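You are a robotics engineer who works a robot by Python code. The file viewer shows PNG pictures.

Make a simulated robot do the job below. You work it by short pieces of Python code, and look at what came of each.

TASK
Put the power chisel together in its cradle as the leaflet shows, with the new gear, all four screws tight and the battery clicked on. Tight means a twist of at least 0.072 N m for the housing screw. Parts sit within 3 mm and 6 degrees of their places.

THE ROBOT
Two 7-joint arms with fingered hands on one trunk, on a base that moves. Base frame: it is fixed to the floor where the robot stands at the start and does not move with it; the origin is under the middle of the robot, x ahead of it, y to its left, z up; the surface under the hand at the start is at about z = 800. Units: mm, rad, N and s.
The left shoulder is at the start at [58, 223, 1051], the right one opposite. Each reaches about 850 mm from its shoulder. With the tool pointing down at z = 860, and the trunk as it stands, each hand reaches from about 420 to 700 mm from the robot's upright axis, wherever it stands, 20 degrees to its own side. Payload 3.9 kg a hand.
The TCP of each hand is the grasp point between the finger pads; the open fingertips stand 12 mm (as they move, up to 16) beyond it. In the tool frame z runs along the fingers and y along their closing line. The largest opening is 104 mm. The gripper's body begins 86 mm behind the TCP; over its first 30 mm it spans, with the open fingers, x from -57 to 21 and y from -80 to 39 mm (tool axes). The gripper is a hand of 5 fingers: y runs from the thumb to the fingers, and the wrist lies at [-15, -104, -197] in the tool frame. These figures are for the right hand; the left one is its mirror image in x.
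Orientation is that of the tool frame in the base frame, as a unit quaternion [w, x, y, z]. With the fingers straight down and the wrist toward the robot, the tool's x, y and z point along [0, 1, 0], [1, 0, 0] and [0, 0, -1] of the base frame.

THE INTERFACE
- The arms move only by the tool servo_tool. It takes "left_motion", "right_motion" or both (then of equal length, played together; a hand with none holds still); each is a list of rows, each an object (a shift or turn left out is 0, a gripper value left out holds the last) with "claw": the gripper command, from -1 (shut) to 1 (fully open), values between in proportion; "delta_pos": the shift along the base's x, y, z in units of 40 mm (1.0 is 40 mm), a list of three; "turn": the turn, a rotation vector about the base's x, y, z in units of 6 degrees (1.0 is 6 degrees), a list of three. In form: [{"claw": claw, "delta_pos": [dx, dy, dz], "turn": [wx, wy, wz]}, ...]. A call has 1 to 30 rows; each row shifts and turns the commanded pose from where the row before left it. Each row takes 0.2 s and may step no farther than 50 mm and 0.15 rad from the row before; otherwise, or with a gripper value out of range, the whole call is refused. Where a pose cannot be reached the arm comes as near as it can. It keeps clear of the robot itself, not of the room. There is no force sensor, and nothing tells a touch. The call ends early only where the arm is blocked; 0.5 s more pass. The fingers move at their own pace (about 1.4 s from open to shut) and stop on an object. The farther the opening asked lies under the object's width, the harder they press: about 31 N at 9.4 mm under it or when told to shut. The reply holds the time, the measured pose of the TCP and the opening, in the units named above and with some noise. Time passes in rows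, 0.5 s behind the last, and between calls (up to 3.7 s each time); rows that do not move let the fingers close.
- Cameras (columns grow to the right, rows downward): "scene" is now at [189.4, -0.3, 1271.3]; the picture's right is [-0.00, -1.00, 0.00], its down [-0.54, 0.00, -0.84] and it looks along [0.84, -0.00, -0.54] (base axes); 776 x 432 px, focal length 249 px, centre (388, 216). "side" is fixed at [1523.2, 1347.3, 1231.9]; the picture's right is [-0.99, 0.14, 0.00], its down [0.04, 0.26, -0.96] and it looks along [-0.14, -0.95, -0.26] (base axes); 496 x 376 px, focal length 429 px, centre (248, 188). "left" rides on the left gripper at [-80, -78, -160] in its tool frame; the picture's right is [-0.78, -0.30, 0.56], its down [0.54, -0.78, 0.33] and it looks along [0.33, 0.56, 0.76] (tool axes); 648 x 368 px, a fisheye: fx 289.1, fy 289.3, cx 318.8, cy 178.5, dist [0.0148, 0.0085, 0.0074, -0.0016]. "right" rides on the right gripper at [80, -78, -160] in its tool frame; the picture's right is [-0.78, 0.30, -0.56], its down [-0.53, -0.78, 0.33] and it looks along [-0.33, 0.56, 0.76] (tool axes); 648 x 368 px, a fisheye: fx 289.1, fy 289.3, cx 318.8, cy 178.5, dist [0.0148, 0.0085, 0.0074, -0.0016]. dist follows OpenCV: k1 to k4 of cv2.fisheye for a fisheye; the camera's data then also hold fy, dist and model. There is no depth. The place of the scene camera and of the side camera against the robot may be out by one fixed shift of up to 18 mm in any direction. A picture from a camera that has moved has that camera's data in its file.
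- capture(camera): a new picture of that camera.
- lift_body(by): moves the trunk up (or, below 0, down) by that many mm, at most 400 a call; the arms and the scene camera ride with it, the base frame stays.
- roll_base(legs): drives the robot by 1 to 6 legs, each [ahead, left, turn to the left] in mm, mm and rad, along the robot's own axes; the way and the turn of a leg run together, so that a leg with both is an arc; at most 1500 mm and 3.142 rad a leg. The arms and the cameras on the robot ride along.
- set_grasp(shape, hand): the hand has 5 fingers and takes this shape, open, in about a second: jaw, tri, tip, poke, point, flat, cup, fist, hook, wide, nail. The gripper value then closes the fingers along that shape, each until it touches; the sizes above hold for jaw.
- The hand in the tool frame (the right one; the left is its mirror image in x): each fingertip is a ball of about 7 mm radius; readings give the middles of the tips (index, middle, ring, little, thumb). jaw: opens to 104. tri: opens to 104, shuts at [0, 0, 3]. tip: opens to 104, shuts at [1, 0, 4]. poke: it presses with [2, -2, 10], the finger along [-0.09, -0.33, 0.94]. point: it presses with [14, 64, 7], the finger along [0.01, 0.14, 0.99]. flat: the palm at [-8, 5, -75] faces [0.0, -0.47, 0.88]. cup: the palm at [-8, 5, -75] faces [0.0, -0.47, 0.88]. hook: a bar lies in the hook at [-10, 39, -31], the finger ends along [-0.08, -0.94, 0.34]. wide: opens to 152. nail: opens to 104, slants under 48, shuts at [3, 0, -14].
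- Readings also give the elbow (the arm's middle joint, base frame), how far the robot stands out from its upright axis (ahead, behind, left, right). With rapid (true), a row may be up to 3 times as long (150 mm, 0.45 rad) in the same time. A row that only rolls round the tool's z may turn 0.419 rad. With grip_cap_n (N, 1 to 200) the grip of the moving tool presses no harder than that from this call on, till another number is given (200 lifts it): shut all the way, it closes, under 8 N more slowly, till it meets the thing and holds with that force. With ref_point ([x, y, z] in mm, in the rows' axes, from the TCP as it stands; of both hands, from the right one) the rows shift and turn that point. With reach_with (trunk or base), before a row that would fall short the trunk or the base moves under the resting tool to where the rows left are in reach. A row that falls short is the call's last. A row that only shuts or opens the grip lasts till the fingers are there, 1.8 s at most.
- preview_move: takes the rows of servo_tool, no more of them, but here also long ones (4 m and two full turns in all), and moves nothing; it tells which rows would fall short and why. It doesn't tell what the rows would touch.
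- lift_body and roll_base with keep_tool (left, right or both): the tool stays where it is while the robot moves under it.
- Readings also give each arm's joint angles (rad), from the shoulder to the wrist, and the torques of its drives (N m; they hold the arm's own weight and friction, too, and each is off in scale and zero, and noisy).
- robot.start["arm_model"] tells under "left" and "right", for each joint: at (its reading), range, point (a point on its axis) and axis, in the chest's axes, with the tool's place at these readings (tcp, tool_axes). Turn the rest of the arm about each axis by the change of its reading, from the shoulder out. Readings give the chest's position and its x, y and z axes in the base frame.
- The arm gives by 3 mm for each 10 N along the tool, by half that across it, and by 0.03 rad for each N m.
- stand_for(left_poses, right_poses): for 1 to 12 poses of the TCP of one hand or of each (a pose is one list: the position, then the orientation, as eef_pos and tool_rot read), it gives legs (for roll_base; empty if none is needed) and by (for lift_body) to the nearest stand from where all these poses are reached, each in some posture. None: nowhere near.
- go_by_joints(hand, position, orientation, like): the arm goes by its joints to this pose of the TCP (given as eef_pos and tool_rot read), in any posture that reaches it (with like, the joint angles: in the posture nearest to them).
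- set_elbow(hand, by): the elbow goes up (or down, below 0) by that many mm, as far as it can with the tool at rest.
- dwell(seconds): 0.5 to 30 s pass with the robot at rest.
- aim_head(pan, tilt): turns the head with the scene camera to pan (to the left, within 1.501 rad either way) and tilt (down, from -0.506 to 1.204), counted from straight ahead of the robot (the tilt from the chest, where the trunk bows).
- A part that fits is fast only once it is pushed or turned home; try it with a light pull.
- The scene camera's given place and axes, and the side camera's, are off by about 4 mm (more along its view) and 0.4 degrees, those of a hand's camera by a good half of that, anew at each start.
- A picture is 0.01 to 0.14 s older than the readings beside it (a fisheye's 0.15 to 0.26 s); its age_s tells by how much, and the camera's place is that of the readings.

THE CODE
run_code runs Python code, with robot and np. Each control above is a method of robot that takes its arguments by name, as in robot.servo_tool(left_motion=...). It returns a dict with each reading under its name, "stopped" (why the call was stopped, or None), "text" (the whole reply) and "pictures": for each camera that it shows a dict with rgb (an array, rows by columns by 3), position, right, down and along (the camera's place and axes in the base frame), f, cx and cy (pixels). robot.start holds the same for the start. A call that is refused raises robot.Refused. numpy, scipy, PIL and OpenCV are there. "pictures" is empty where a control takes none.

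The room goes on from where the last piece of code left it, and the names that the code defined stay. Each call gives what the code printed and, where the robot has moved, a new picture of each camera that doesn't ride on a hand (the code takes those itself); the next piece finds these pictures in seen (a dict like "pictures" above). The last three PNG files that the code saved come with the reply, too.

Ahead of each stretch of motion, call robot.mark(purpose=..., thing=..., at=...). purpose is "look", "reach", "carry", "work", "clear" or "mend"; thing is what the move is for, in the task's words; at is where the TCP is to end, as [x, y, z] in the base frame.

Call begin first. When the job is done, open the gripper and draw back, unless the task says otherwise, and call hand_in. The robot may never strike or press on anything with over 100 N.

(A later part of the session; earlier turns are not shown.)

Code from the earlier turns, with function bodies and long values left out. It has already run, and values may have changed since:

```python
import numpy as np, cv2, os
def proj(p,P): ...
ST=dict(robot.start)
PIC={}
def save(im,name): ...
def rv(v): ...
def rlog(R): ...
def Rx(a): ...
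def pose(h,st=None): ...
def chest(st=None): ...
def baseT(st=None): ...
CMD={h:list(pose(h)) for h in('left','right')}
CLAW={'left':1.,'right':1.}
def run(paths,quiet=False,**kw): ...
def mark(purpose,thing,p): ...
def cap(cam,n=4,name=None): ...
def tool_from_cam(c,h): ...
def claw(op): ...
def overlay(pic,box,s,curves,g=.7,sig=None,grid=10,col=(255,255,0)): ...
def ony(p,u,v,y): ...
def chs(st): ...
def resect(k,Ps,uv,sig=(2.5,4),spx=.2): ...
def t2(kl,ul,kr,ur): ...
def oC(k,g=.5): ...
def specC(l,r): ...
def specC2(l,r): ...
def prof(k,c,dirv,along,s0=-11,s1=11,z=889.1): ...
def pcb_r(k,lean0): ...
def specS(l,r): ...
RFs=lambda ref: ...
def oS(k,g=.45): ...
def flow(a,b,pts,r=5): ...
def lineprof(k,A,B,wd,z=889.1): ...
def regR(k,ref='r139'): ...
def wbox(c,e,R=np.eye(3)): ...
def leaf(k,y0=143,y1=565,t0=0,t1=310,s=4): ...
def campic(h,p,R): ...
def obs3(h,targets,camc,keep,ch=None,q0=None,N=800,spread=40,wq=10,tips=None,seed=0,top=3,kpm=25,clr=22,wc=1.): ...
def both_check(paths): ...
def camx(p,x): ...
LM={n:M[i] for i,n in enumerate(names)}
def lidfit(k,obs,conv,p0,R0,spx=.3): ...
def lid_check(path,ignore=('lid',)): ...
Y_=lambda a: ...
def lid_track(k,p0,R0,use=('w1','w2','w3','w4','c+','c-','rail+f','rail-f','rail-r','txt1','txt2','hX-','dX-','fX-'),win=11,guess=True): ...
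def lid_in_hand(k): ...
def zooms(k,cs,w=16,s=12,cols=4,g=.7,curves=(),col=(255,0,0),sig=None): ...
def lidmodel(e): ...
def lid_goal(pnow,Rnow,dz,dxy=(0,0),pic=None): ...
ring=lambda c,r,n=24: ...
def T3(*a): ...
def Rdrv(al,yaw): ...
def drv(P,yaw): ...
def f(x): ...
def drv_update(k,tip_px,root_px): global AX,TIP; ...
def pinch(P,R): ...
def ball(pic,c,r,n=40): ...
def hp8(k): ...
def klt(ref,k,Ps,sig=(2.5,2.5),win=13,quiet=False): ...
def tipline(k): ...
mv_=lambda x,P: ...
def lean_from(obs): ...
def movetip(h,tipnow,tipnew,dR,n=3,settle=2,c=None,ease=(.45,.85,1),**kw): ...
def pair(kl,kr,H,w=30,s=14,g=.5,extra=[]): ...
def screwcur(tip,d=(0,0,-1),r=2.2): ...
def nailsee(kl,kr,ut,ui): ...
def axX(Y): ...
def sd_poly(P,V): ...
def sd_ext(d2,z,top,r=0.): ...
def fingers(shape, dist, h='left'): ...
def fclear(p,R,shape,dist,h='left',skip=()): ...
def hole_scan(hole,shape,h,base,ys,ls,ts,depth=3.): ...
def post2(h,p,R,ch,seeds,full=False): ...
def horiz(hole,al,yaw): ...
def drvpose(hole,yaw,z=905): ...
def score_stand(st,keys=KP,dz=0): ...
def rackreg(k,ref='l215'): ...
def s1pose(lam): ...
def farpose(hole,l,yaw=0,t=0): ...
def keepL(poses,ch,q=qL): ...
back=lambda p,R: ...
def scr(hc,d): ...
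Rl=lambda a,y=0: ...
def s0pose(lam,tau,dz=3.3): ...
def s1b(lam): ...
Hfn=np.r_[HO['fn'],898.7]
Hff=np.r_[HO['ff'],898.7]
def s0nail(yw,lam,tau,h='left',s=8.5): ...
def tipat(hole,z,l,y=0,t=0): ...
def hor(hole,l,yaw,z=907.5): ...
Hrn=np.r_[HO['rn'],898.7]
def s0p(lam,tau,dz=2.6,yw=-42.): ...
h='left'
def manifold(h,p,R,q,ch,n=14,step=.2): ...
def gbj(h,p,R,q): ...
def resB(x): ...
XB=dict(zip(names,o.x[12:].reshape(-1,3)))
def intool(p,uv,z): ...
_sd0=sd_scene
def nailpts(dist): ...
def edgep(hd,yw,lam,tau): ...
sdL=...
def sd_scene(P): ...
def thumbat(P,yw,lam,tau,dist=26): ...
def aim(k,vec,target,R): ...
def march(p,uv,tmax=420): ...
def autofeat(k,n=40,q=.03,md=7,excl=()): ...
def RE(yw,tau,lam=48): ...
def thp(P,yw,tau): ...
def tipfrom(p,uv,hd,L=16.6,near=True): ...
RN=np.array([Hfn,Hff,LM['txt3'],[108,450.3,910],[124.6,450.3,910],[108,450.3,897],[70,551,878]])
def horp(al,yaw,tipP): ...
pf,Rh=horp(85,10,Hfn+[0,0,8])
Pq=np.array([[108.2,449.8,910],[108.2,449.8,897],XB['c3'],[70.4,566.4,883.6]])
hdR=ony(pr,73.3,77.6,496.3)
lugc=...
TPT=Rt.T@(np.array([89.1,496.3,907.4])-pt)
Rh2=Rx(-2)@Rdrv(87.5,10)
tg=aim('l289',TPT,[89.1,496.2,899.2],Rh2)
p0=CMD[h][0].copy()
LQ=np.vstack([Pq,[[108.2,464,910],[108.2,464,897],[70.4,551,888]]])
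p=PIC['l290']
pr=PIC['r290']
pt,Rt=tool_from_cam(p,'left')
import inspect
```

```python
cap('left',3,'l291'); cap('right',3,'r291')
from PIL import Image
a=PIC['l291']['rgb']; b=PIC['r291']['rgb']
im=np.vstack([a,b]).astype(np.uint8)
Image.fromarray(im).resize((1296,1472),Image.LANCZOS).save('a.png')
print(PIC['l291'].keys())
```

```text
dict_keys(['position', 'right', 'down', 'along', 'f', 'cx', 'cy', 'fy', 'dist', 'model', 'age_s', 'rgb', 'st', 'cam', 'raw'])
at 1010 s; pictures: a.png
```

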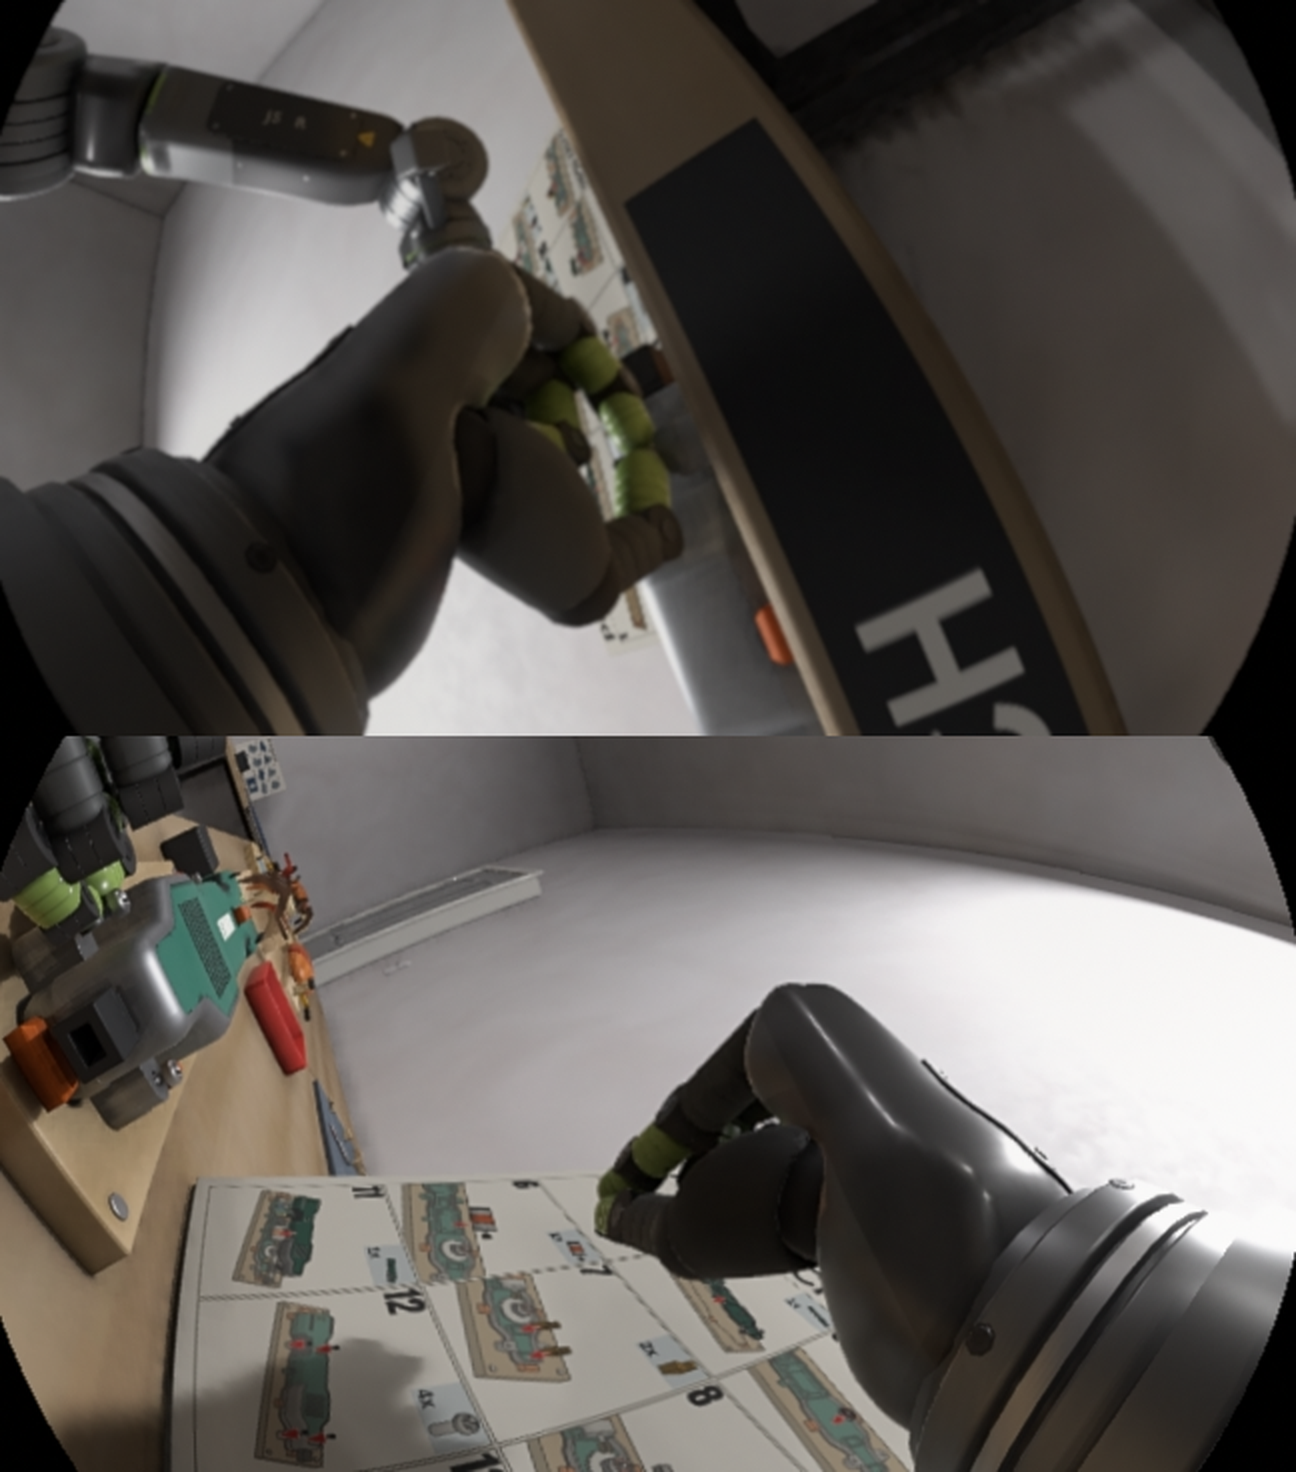

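```python
cap('right',6,'r291'); cap('left',6,'l291')
try:
    print(klt('r290','r291',RN))
except Exception as e: print(e)
vert=np.array([Hfn+[0,0,z] for z in np.linspace(0,24,13)])
A=overlay(PIC['r291'],(20,55,85,120),14,[vert,ring(Hfn,2.65,16)],g=.6)
B=overlay(PIC['l291'],(300,190,365,255),14,[vert,ring(Hfn,2.65,16)],g=.45)
print(A.shape,B.shape)
save(np.hstack([A,B]),'a.png')
A=overlay(PIC['r291'],(20,55,85,120),14,[],g=.6,grid=0) if True else None
B=overlay(PIC['l291'],(300,190,365,255),14,[],g=.45,grid=0)
save(np.hstack([A,B]),'b.png')
print(Hfn, proj(PIC['r291'],Hfn[None]), proj(PIC['l291'],Hfn[None]))
```

```text
klt r291 7 of 7 med 0.02 [-1.3 -1.8 -0.1 -0.2 -0.3 -0.3] sd [0.3 0.6 0.4]
None
(910, 910, 3) (910, 910, 3)
[ 89.2 496.3 898.7] [[40.7 97.6]] [[332.4 228.8]]
at 1018 s; pictures: a.png, b.png
```

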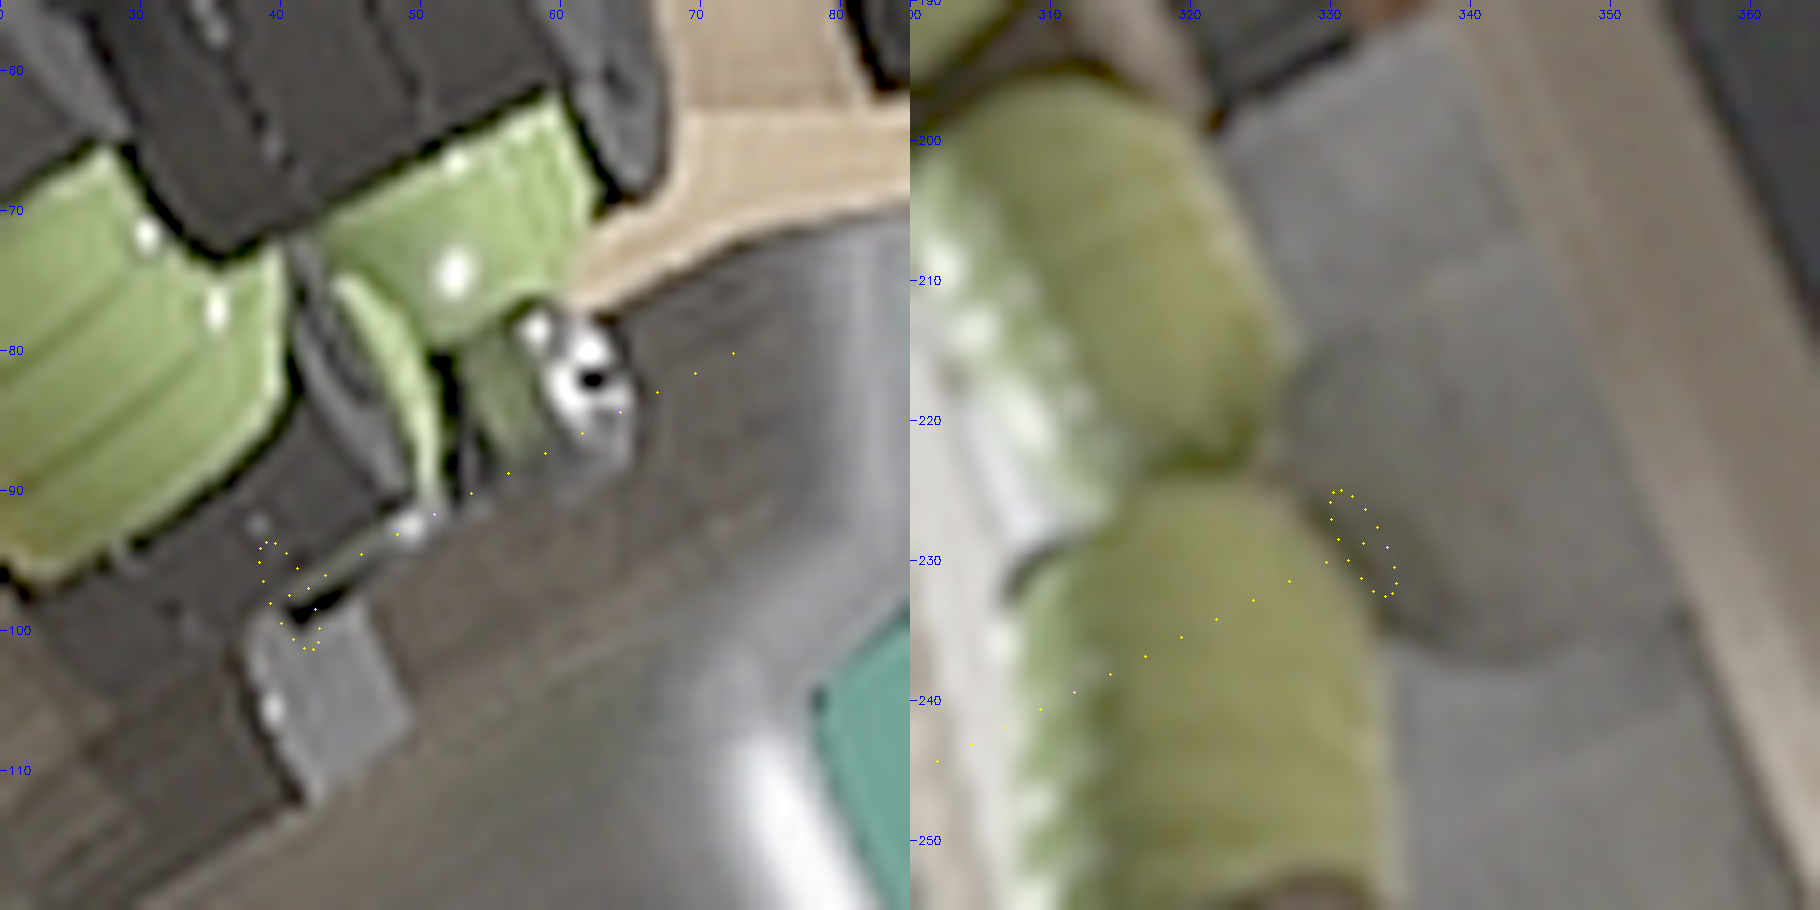

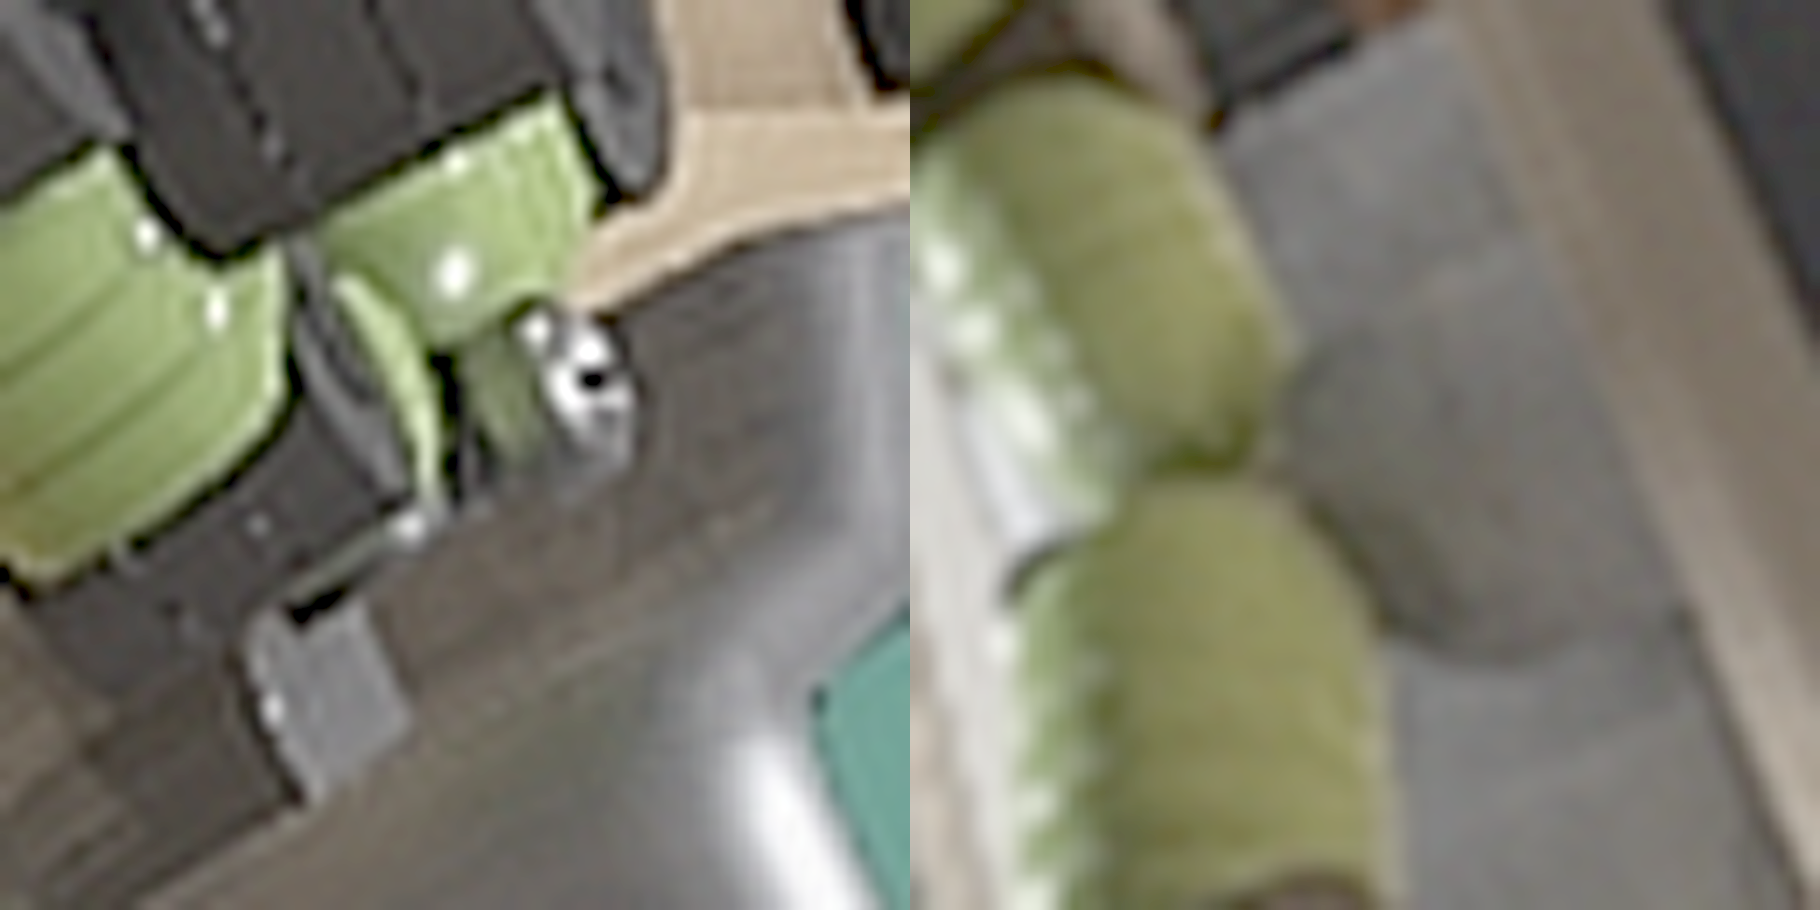

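```python
ims=[]
for k in ['l273','l281','l286','l287','l288','l289','l290','l291']:
    if k in PIC:
        u=proj(PIC[k],Hfn[None])[0]
        print(k,u,PIC[k]['position'])
        ims.append(overlay(PIC[k],(int(u[0])-28,int(u[1])-28,int(u[0])+28,int(u[1])+28),8,[ring(Hfn,2.65,16),ring(Hfn,6.5,24)],g=.5))
ims=[cv2.resize(i,(448,448)) for i in ims]
while len(ims)<8: ims.append(ims[0]*0)
save(np.vstack([np.hstack(ims[:4]),np.hstack(ims[4:8])]),'a.png')
```

```text
l273 [408.8 186.9] [  88.5  583.7 1088.7]
l281 [401.8 200.3] [ 122.4  566.9 1103.6]
l286 [386.2 -34.5] [  96.5  751.7 1026.3]
l287 [390.1 -47.9] [ 105.   749.1 1014.2]
l288 [396.1 -33.1] [ 103.8  748.4 1030.2]
l289 [345.8 220.1] [-80.8 542.  852.3]
l290 [334.5 226.4] [-75.2 540.5 836.3]
l291 [332.4 228.8] [-75.3 539.8 834.5]
at 1018 s; pictures: a.png
```

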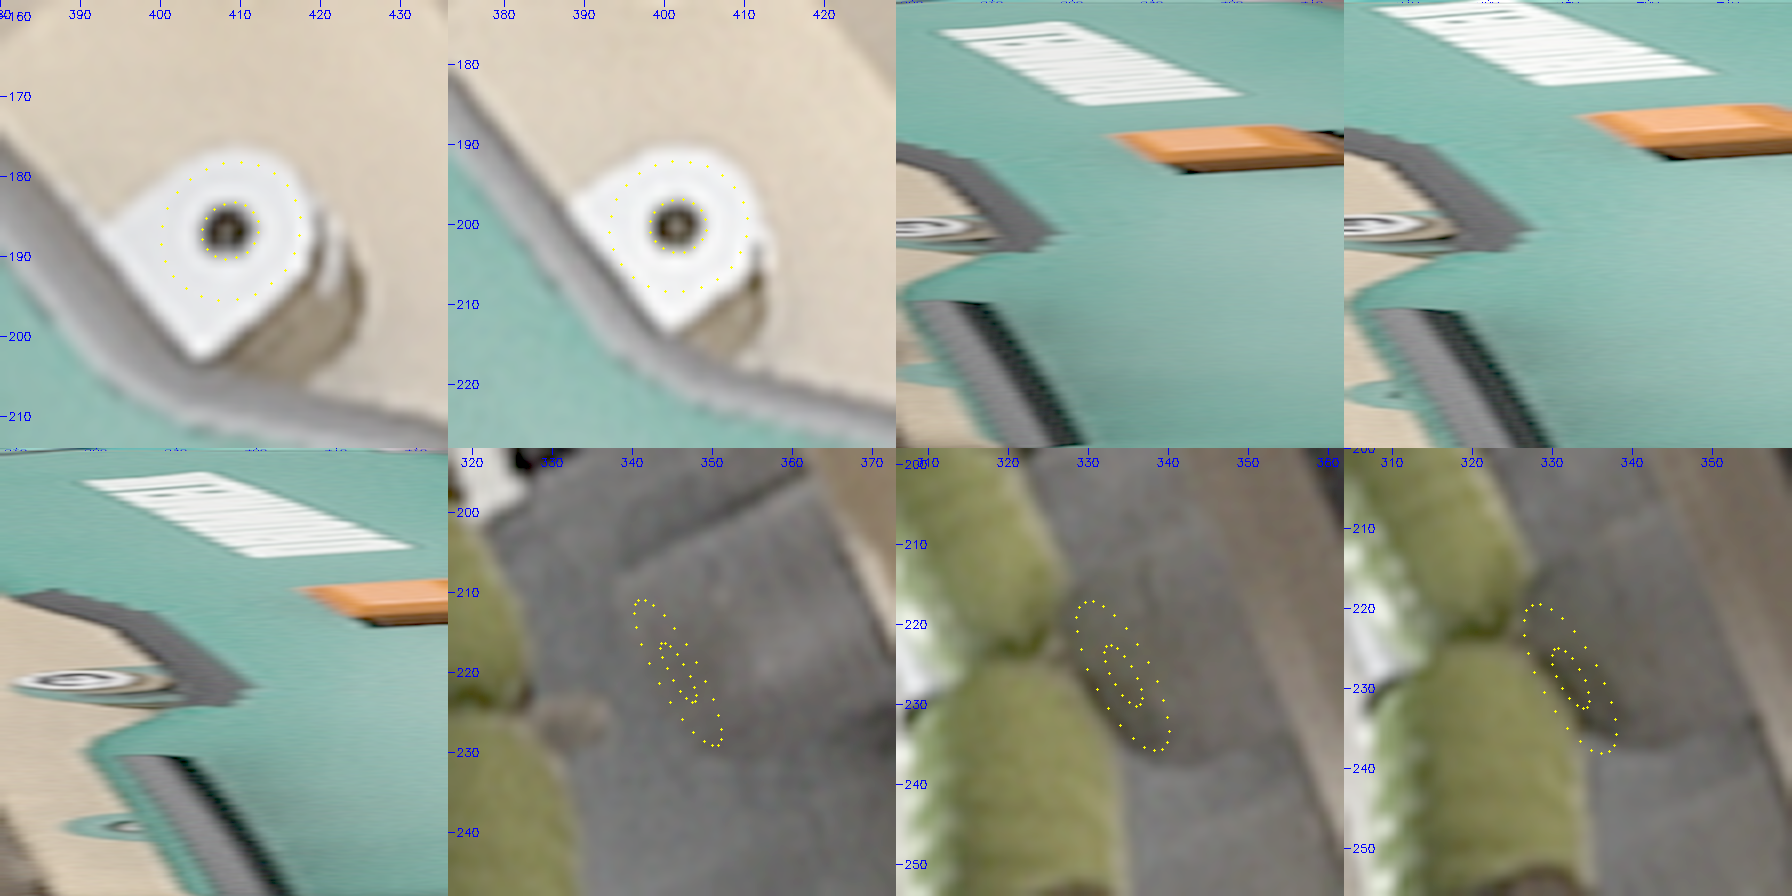

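```python
cap('left',10,'l292')
def enh(k,box,s,lo,hi,curves=()):
    p=PIC[k]; a=p['rgb'][box[1]:box[3],box[0]:box[2]].astype(np.float32)
    a=np.clip((a-lo)/(hi-lo),0,1)*255
    im=cv2.resize(a,None,fx=s,fy=s,interpolation=cv2.INTER_CUBIC).clip(0,255).astype(np.uint8).copy()
    for C in curves:
        uv=(proj(p,np.atleast_2d(C))-[box[0],box[1]])*s
        for u in uv: cv2.circle(im,(int(u[0]),int(u[1])),1,(255,255,0),-1)
    for x in range((box[0]//10+1)*10,box[2],10): cv2.putText(im,str(x),(int((x-box[0])*s)-10,12),0,.4,(255,0,0),1)
    for y in range((box[1]//10+1)*10,box[3],10): cv2.putText(im,str(y),(0,int((y-box[1])*s)+4),0,.4,(255,0,0),1)
    return im
print(PIC['l292']['rgb'][225,340],PIC['l292']['rgb'][205,335],PIC['l289']['rgb'][215,350])
cur={}
for k in['l289','l292']:
    pt,Rt=tool_from_cam(PIC[k],'left'); tp=pt+Rt@TPT
    print(k,tp,proj(PIC[k],tp[None]))
    cur[k]=[ring(tp,2.15,12),ring(Hfn,7.5,30),ring(Hfn-[0,0,10],7.5,30)]
box=(305,190,375,260)
save(np.hstack([enh('l289',box,13,20,90,cur['l289']),enh('l292',box,13,20,90,cur['l292'])]),'a.png')
```

```text
[43 40 33] [53 51 48] [46 44 40]
l289 [ 89.1 496.3 907.4] [[334.1 226.4]]
l292 [ 91.8 494.7 898. ] [[334.1 226.4]]
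at 1025 s; pictures: a.png
```

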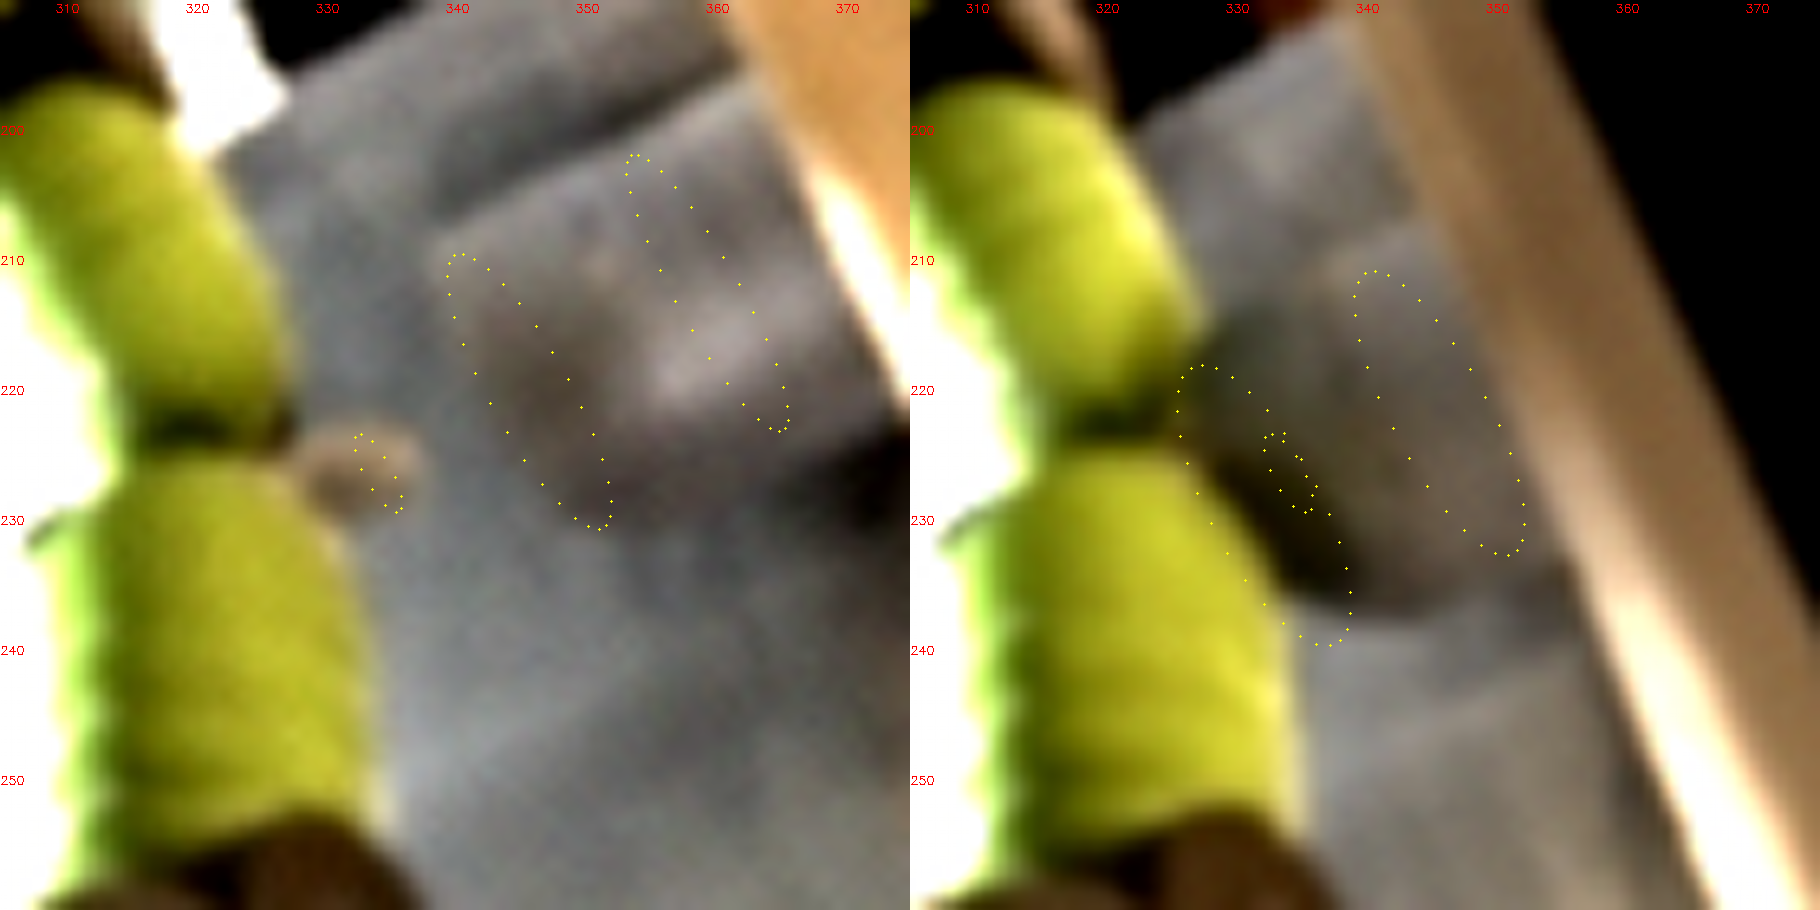

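```python
h='left'
p0=CMD[h][0].copy(); R0=CMD[h][1]
p1=p0+[1.4,0.1,0]; p2=p1+[0.2,0,-1.8]
mark('carry','housing screw',p2)
run({h:[(p1,R0,-1),(p1,R0,-1),((p1+p2)/2,R0,-1),(p2,R0,-1),(p2,R0,-1)]})
cap('right',5,'r293'); cap('left',6,'l293')
klt('r290','r293',RN)
A=overlay(PIC['r293'],(20,55,85,120),14,[vert,ring(Hfn,2.65,16)],g=.6)
B=enh('l293',(305,190,370,255),14,20,90)
save(np.hstack([A,B]),'a.png')
```

```text
left at [ 97.8 495.8 908.7] rot [ 70.2 -61.3 -62. ] err [-0.5  2.   0.8] [0.16, -0.06, -0.4] open 0.0 q [ 18.  19. -60. 105. -57. -43.  -8.] elbow [-227.  848.  915.] t 1026.7
klt r293 5 of 7 med 0.04 [-1.3 -1.3 -0.5  0.9 -0.1 -0.7] sd [0.3 0.7 0.6]
at 1033 s; pictures: scene, side, a.png
```

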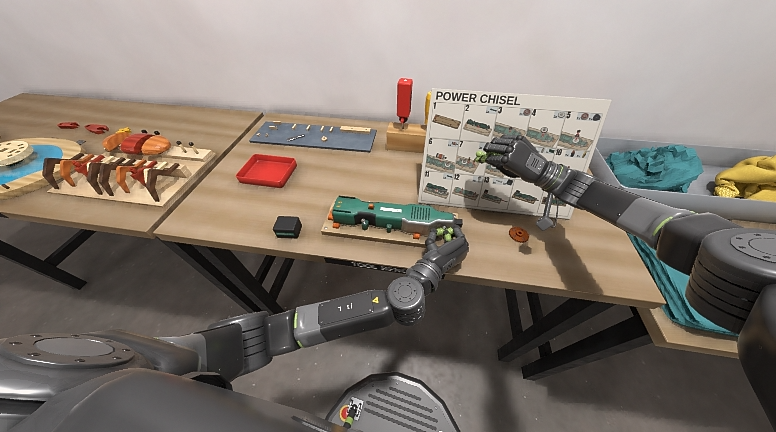

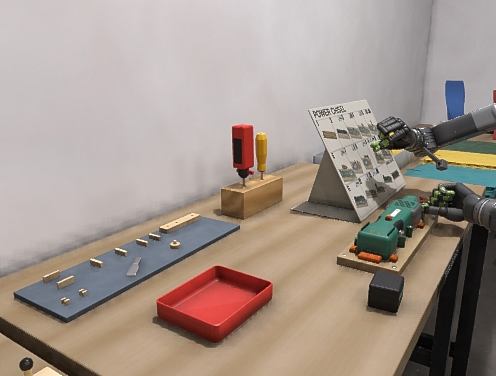

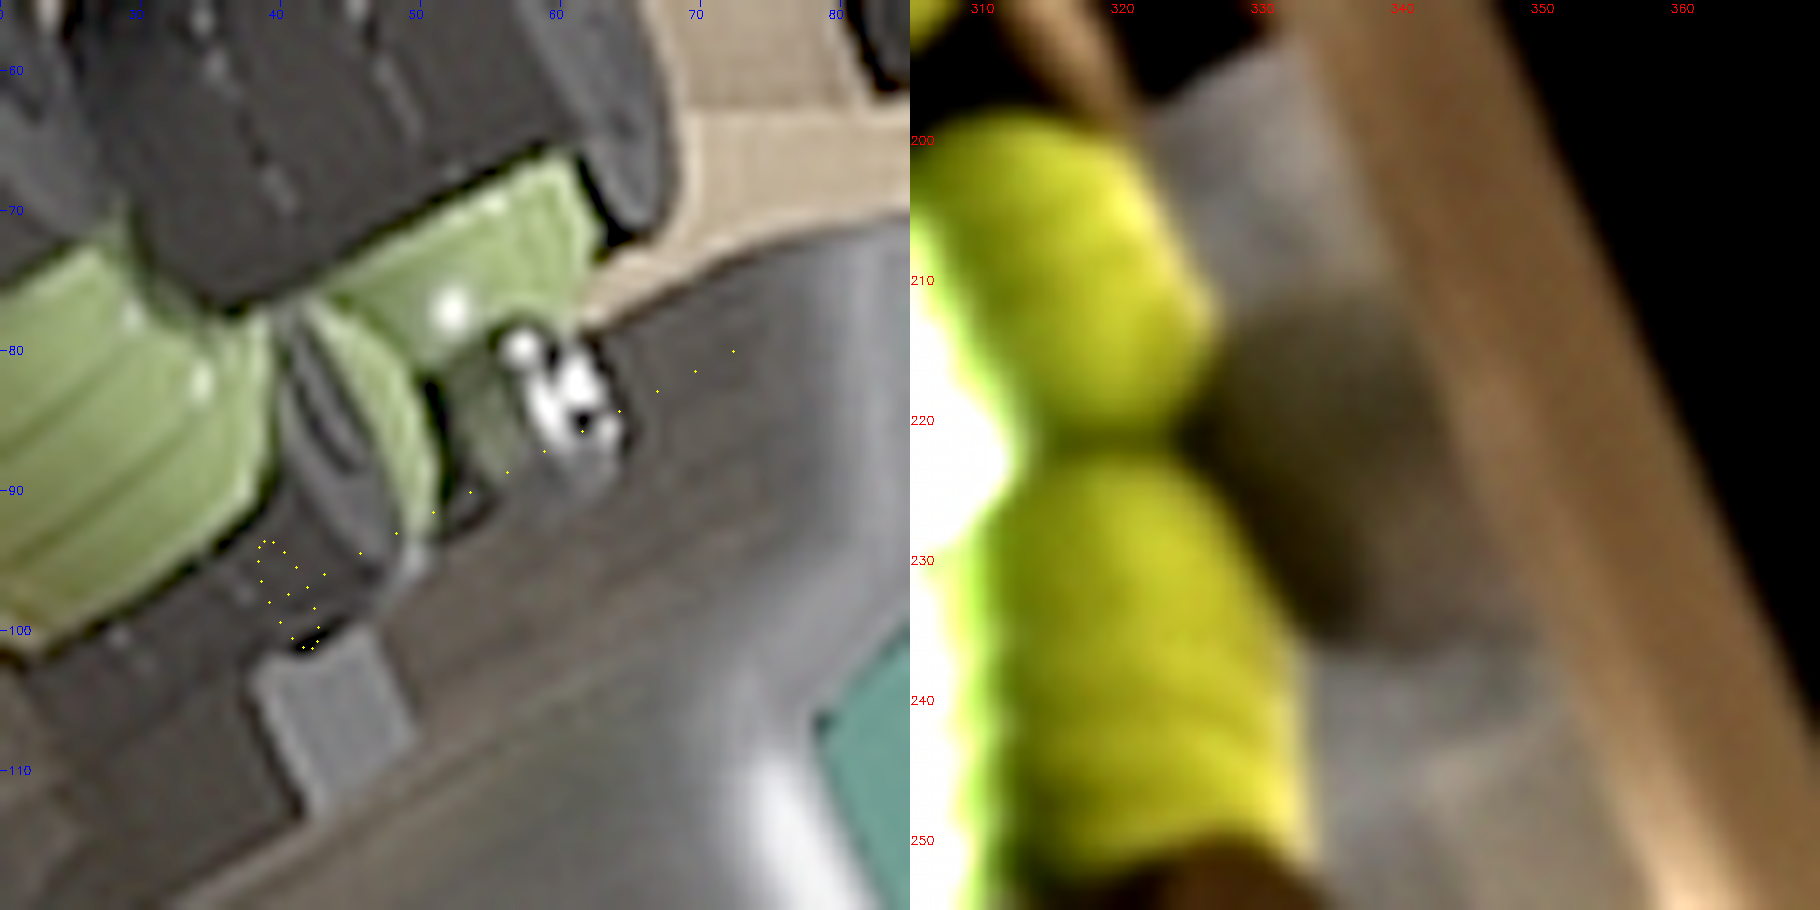

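```python
a=PIC['l292']['rgb'].astype(np.float32).mean(2); b=PIC['l293']['rgb'].astype(np.float32).mean(2)
for nm,(u,v) in dict(screwcap=(130,277),knuckle=(245,130),thumbbase=(290,305),idx=(308,203),thumb=(320,252),pinch=(316,223),block=(328,195),orange=(386,318),sign=(315,103)).items():
    t=a[v-10:v+11,u-10:u+11]; r=cv2.matchTemplate(b[v-18:v+19,u-18:u+19],t,cv2.TM_CCOEFF_NORMED)
    r2=cv2.resize(r,None,fx=10,fy=10,interpolation=cv2.INTER_CUBIC); _,m,_,l=cv2.minMaxLoc(r2)
    print(nm,round((l[0]+.5)/10-.5-8,1),round((l[1]+.5)/10-.5-8,1),round(m,2))
print(ST['left_fingertips'])
print(PIC['l292']['st']['left_fingertips'])
```

```text
screwcap -0.1 0.1 1.0
knuckle -1.3 -0.5 1.0
thumbbase -0.8 -1.7 1.0
idx 0.7 1.7 1.0
thumb -1.5 -2.5 1.0
pinch -1.2 -0.7 0.95
block -1.3 -0.7 0.89
orange -4.5 3.2 0.6
sign -6.5 -1.8 1.0
[[-3.3, 2.8, -14.2], [9.1, -2.7, -53.9], [24.2, -6.5, -61.2], [36.4, -6.9, -66.6], [-1.9, -9.2, -15.7]]
[[-4.2, 4.2, -14.7], [9.0, -1.4, -57.1], [25.7, -6.7, -63.1], [36.0, -5.8, -69.5], [-2.3, -10.8, -15.2]]
at 1033 s; pictures: none, as the robot has not moved
```

```python
p=CMD[h][0].copy()
mark('clear','housing screw',p)
run({h:[(p,R0,claw(13))]*3},grip_cap_n=40)
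print(ST['left_fingertips'])
cap('right',4,'r294'); cap('left',3,'l294')
klt('r290','r294',RN)
A=overlay(PIC['r294'],(20,55,85,120),14,[vert,ring(Hfn,2.65,16)],g=.6)
B=enh('l294',(295,190,360,255),14,10,150)
save(np.hstack([A,B]),'a.png')
```

```text
left at [ 97.1 496.8 907.2] rot [ 70.2 -61.3 -62. ] err [-1.1  3.  -0.7] [0.16, -0.06, -0.4] open 14.2 q [ 18.  19. -60. 105. -57. -42.  -7.] elbow [-230.  849.  915.] t 1035.4
[[-2.6, 14.3, -14.1], [9.3, -4.0, -47.7], [24.8, -6.8, -55.5], [35.7, -8.1, -61.5], [-1.5, -15.2, -15.8]]
klt r294 5 of 7 med 0.11 [-1.3 -1.9 -0.1 -0.  -0.1  0.1] sd [0.4 0.9 0.7]
at 1040 s; pictures: scene, side, a.png
```

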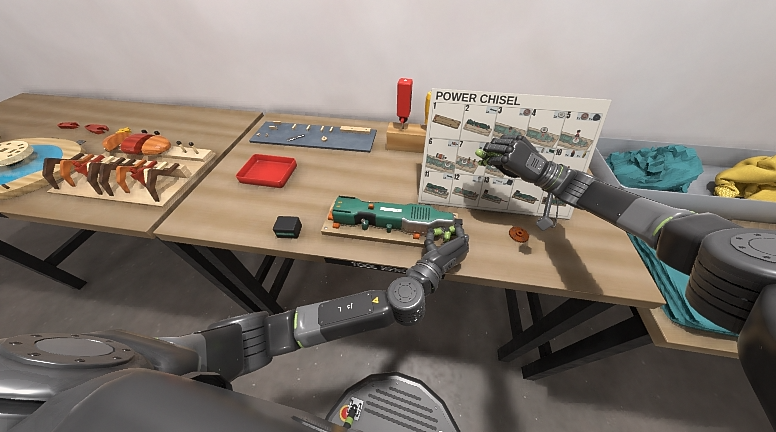

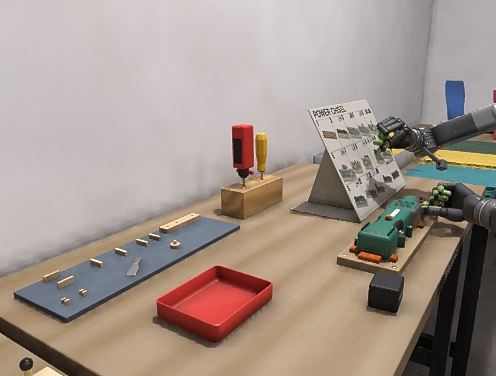

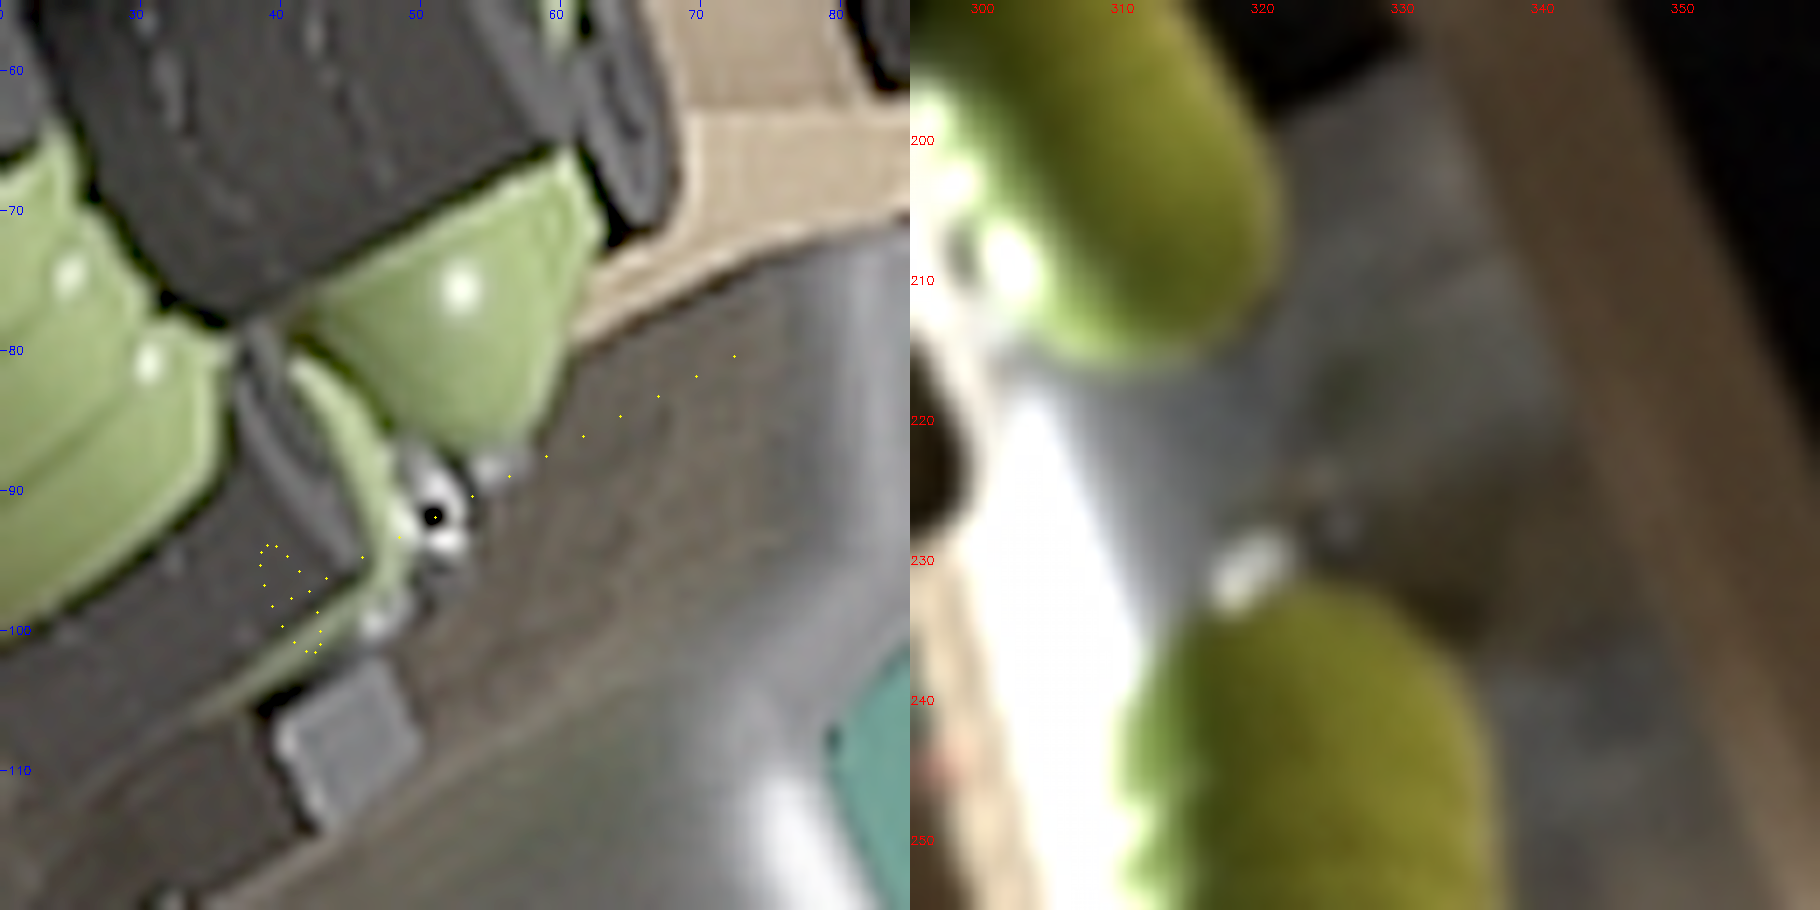

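```python
print(baseT() if callable(baseT) else baseT)
```

```text
[-385.9  550.7   -8. ]
at 1040 s; pictures: none, as the robot has not moved
```

```python
print(Rdrv(0,0))
qn=np.array(ST['left_joint angles'])
chn=chest()
for nm,ch in(('now',chn),('drv',chs((-221,762,-38)))):
  for l in(-15,0,):
    for y in(-30,-20,0,15):
        p,R=tipat('rn',907.5,l,y)
        s=post2('left',p,R,ch,sdL)
        print(nm,l,y,round(s[0]),None if s[1] is None else np.degrees(s[1]).round(),fclear(p,R,'tip',24,skip=('rnscrew',)))
```

```text
[[ 1.  0.  0.]
 [ 0. -1.  0.]
 [ 0.  0. -1.]]
now -15 -30 51 [ 69.  55. -79.  93. 113. -64. -90.] {'lid': (-4.0, 'thumb0.6'), 'lug': (2.4, 'thumb0.0'), 'top': (7.2, 'thumb1.2')}
now -15 -20 46 [ 75.  58. -87.  98. 112. -53. -80.] {'lid': (-2.3, 'thumb0.8'), 'lug': (2.7, 'thumb0.0'), 'top': (6.8, 'thumb1.2')}
now -15 0 37 [ 45.  56. -50. 107.  83. -59. -50.] {'lid': (2.3, 'index0.8'), 'lug': (2.9, 'thumb0.0'), 'top': (10.1, 'thumb1.2')}
now -15 15 31 [ 22.  33. -14. 113.  56. -84. -42.] {'lid': (-2.8, 'index1.0'), 'lug': (2.8, 'index0.0'), 'top': (10.5, 'middle2.0')}
now 0 -30 42 [ 80.  47. -92.  81. 122. -73. -87.] {'lid': (-6.9, 'thumb0.6'), 'lug': (2.5, 'thumb0.0'), 'top': (10.2, 'ring1.4')}
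now 0 -20 46 [ 76.  50. -86.  85. 117. -69. -76.] {'lid': (-4.4, 'thumb0.6'), 'lug': (2.7, 'thumb0.0'), 'top': (8.9, 'ring1.6')}
now 0 0 49 [ 80.  56. -93.  95. 113. -53. -56.] {'lid': (-1.1, 'thumb0.8'), 'lug': (2.9, 'thumb0.0'), 'top': (6.6, 'ring1.8')}
now 0 15 43 [ 80.  59. -94. 101. 102. -45. -34.] {'lid': (-5.4, 'index1.0'), 'lug': (2.7, 'index0.0'), 'top': (2.7, 'middle2.0')}
drv -15 -30 3 [  8.  43. -23. 141.  56. -79. -32.] {'lid': (-4.0, 'thumb0.6'), 'lug': (2.4, 'thumb0.0'), 'top': (7.2, 'thumb1.2')}
drv -15 -20 -99 None {'lid': (-2.3, 'thumb0.8'), 'lug': (2.7, 'thumb0.0'), 'top': (6.8, 'thumb1.2')}
drv -15 0 -99 None {'lid': (2.3, 'index0.8'), 'lug': (2.9, 'thumb0.0'), 'top': (10.1, 'thumb1.2')}
drv -15 15 -99 None {'lid': (-2.8, 'index1.0'), 'lug': (2.8, 'index0.0'), 'top': (10.5, 'middle2.0')}
drv 0 -30 12 [ 12.  32. -16. 132.  66. -96. -33.] {'lid': (-6.9, 'thumb0.6'), 'lug': (2.5, 'thumb0.0'), 'top': (10.2, 'ring1.4')}
drv 0 -20 9 [  9.  32. -15. 135.  60. -94. -24.] {'lid': (-4.4, 'thumb0.6'), 'lug': (2.7, 'thumb0.0'), 'top': (8.9, 'ring1.6')}
drv 0 0 2 [  8.  39. -22. 142.  47. -85.   0.] {'lid': (-1.1, 'thumb0.8'), 'lug': (2.9, 'thumb0.0'), 'top': (6.6, 'ring1.8')}
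drv 0 15 -99 None {'lid': (-5.4, 'index1.0'), 'lug': (2.7, 'index0.0'), 'top': (2.7, 'middle2.0')}
at 1040 s; pictures: none, as the robot has not moved
```

```python
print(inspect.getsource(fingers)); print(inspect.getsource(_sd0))
for l in(-15,-25):
  for y in(-5,0,5):
    for dy,dist in((3.5,28),(0,24),(-4.5,24)):
        p,R=tipat('rn',908,l,y); p=p+[0,dy,0]
        print(l,y,dy,dist,fclear(p,R,'tip',dist,skip=('rnscrew',)))
```

```text
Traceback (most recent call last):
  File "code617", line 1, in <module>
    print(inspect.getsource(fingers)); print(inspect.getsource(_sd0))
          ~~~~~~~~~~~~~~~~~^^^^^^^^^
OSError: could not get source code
at 1040 s; pictures: none, as the robot has not moved
```

```python
for l in(-15,-25):
  for y in(-5,0,5):
    for dy,dist in((3.5,28),(0,24),(-4.5,24)):
        p,R=tipat('rn',908,l,y); p=p+[0,dy,0]
        print(l,y,dy,dist,fclear(p,R,'tip',dist,skip=('rnscrew',)))
ks=[k for k in PIC if k.startswith('l2') and k[1:].isdigit()]
for k in sorted(ks):
    u=proj(PIC[k],Hrn[None])[0]; d=np.linalg.norm(PIC[k]['position']-Hrn)
    if 20<u[0]<620 and 20<u[1]<350 and d<260 and int(k[1:])>=250: print(k,u.round(),round(d),PIC[k]['position'].round())
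```

```text
-15 -5 3.5 28 {'lid': (-2.1, 'thumb0.6'), 'lug': (2.8, 'index0.0'), 'top': (4.8, 'thumb1.0')}
-15 -5 0 24 {'lid': (1.1, 'thumb0.6'), 'lug': (3.3, 'thumb0.0'), 'top': (9.1, 'thumb1.2')}
-15 -5 -4.5 24 {'lid': (1.4, 'index0.0'), 'lug': (2.6, 'thumb0.0')}
-15 0 3.5 28 {'lid': (-0.7, 'thumb0.6'), 'lug': (2.8, 'index0.0'), 'top': (6.1, 'thumb1.0')}
-15 0 0 24 {'lid': (2.3, 'index0.8'), 'lug': (3.3, 'thumb0.0'), 'top': (10.3, 'thumb1.2')}
-15 0 -4.5 24 {'lid': (0.4, 'index0.4'), 'lug': (2.6, 'thumb0.0')}
-15 5 3.5 28 {'lid': (0.7, 'thumb0.6'), 'lug': (2.8, 'index0.0'), 'top': (7.6, 'thumb1.0')}
-15 5 0 24 {'lid': (0.5, 'index1.0'), 'lug': (3.3, 'thumb0.0'), 'top': (11.5, 'thumb1.0')}
-15 5 -4.5 24 {'lid': (-1.1, 'index0.6'), 'lug': (2.6, 'thumb0.0')}
-25 -5 3.5 28 {'lid': (-0.6, 'thumb0.0'), 'lug': (2.9, 'index0.0'), 'top': (6.9, 'thumb1.0')}
-25 -5 0 24 {'lid': (1.8, 'thumb0.0'), 'lug': (3.2, 'thumb0.0'), 'top': (10.9, 'thumb1.0')}
-25 -5 -4.5 24 {'lid': (1.4, 'index0.0'), 'lug': (2.5, 'thumb0.0')}
-25 0 3.5 28 {'lid': (0.4, 'thumb0.0'), 'lug': (2.9, 'index0.0'), 'top': (8.6, 'thumb1.0')}
-25 0 0 24 {'lid': (2.3, 'index0.0'), 'lug': (3.2, 'thumb0.0')}
-25 0 -4.5 24 {'lid': (0.4, 'index0.0'), 'lug': (2.5, 'thumb0.0')}
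-25 5 3.5 28 {'lid': (1.2, 'index0.0'), 'lug': (2.9, 'index0.0'), 'top': (10.2, 'thumb0.8')}
-25 5 0 24 {'lid': (1.3, 'index0.0'), 'lug': (3.2, 'thumb0.0')}
-25 5 -4.5 24 {'lid': (-0.6, 'index0.0'), 'lug': (2.5, 'thumb0.0')}
l250 [496. 214.] 235 [ 248.  790. 1036.]
l251 [494. 213.] 238 [ 249.  792. 1038.]
l252 [491. 219.] 240 [ 249.  790. 1043.]
l253 [414. 203.] 219 [ 132.  774. 1096.]
l254 [415. 200.] 207 [ 129.  771. 1085.]
l255 [412. 199.] 206 [ 128.  772. 1083.]
l256 [413. 203.] 211 [ 128.  772. 1090.]
l257 [413. 203.] 217 [ 130.  773. 1094.]
l258 [414. 198.] 207 [ 130.  773. 1084.]
l259 [414. 200.] 209 [ 130.  772. 1086.]
l260 [414. 199.] 208 [ 130.  772. 1085.]
l261 [414. 202.] 213 [ 130.  772. 1091.]
l262 [420. 207.] 229 [ 136.  772. 1106.]
l264 [431. 205.] 255 [-135.  575.  959.]
l265 [357. 244.] 233 [-117.  580.  861.]
l266 [329. 251.] 227 [-109.  588.  840.]
l267 [329. 253.] 228 [-109.  586.  839.]
l268 [327. 254.] 227 [-108.  586.  838.]
l269 [333. 251.] 226 [-108.  586.  843.]
l270 [333. 252.] 226 [-107.  586.  843.]
l271 [337. 250.] 225 [-108.  586.  846.]
l274 [386. 282.] 155 [  9. 814. 959.]
l275 [346. 285.] 150 [ 14. 819. 937.]
l276 [340. 293.] 148 [ 12. 818. 934.]
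l277 [349. 277.] 145 [ 50. 826. 945.]
l278 [349. 277.] 147 [ 50. 827. 946.]
l279 [356. 273.] 149 [ 50. 828. 951.]
l280 [364. 264.] 150 [ 52. 827. 956.]
l285 [505. 167.] 159 [ 104.  748. 1046.]
l286 [487. 147.] 141 [  96.  752. 1026.]
l287 [507. 134.] 131 [ 105.  749. 1014.]
l288 [504. 152.] 144 [ 104.  748. 1030.]
at 1040 s; pictures: none, as the robot has not moved
```

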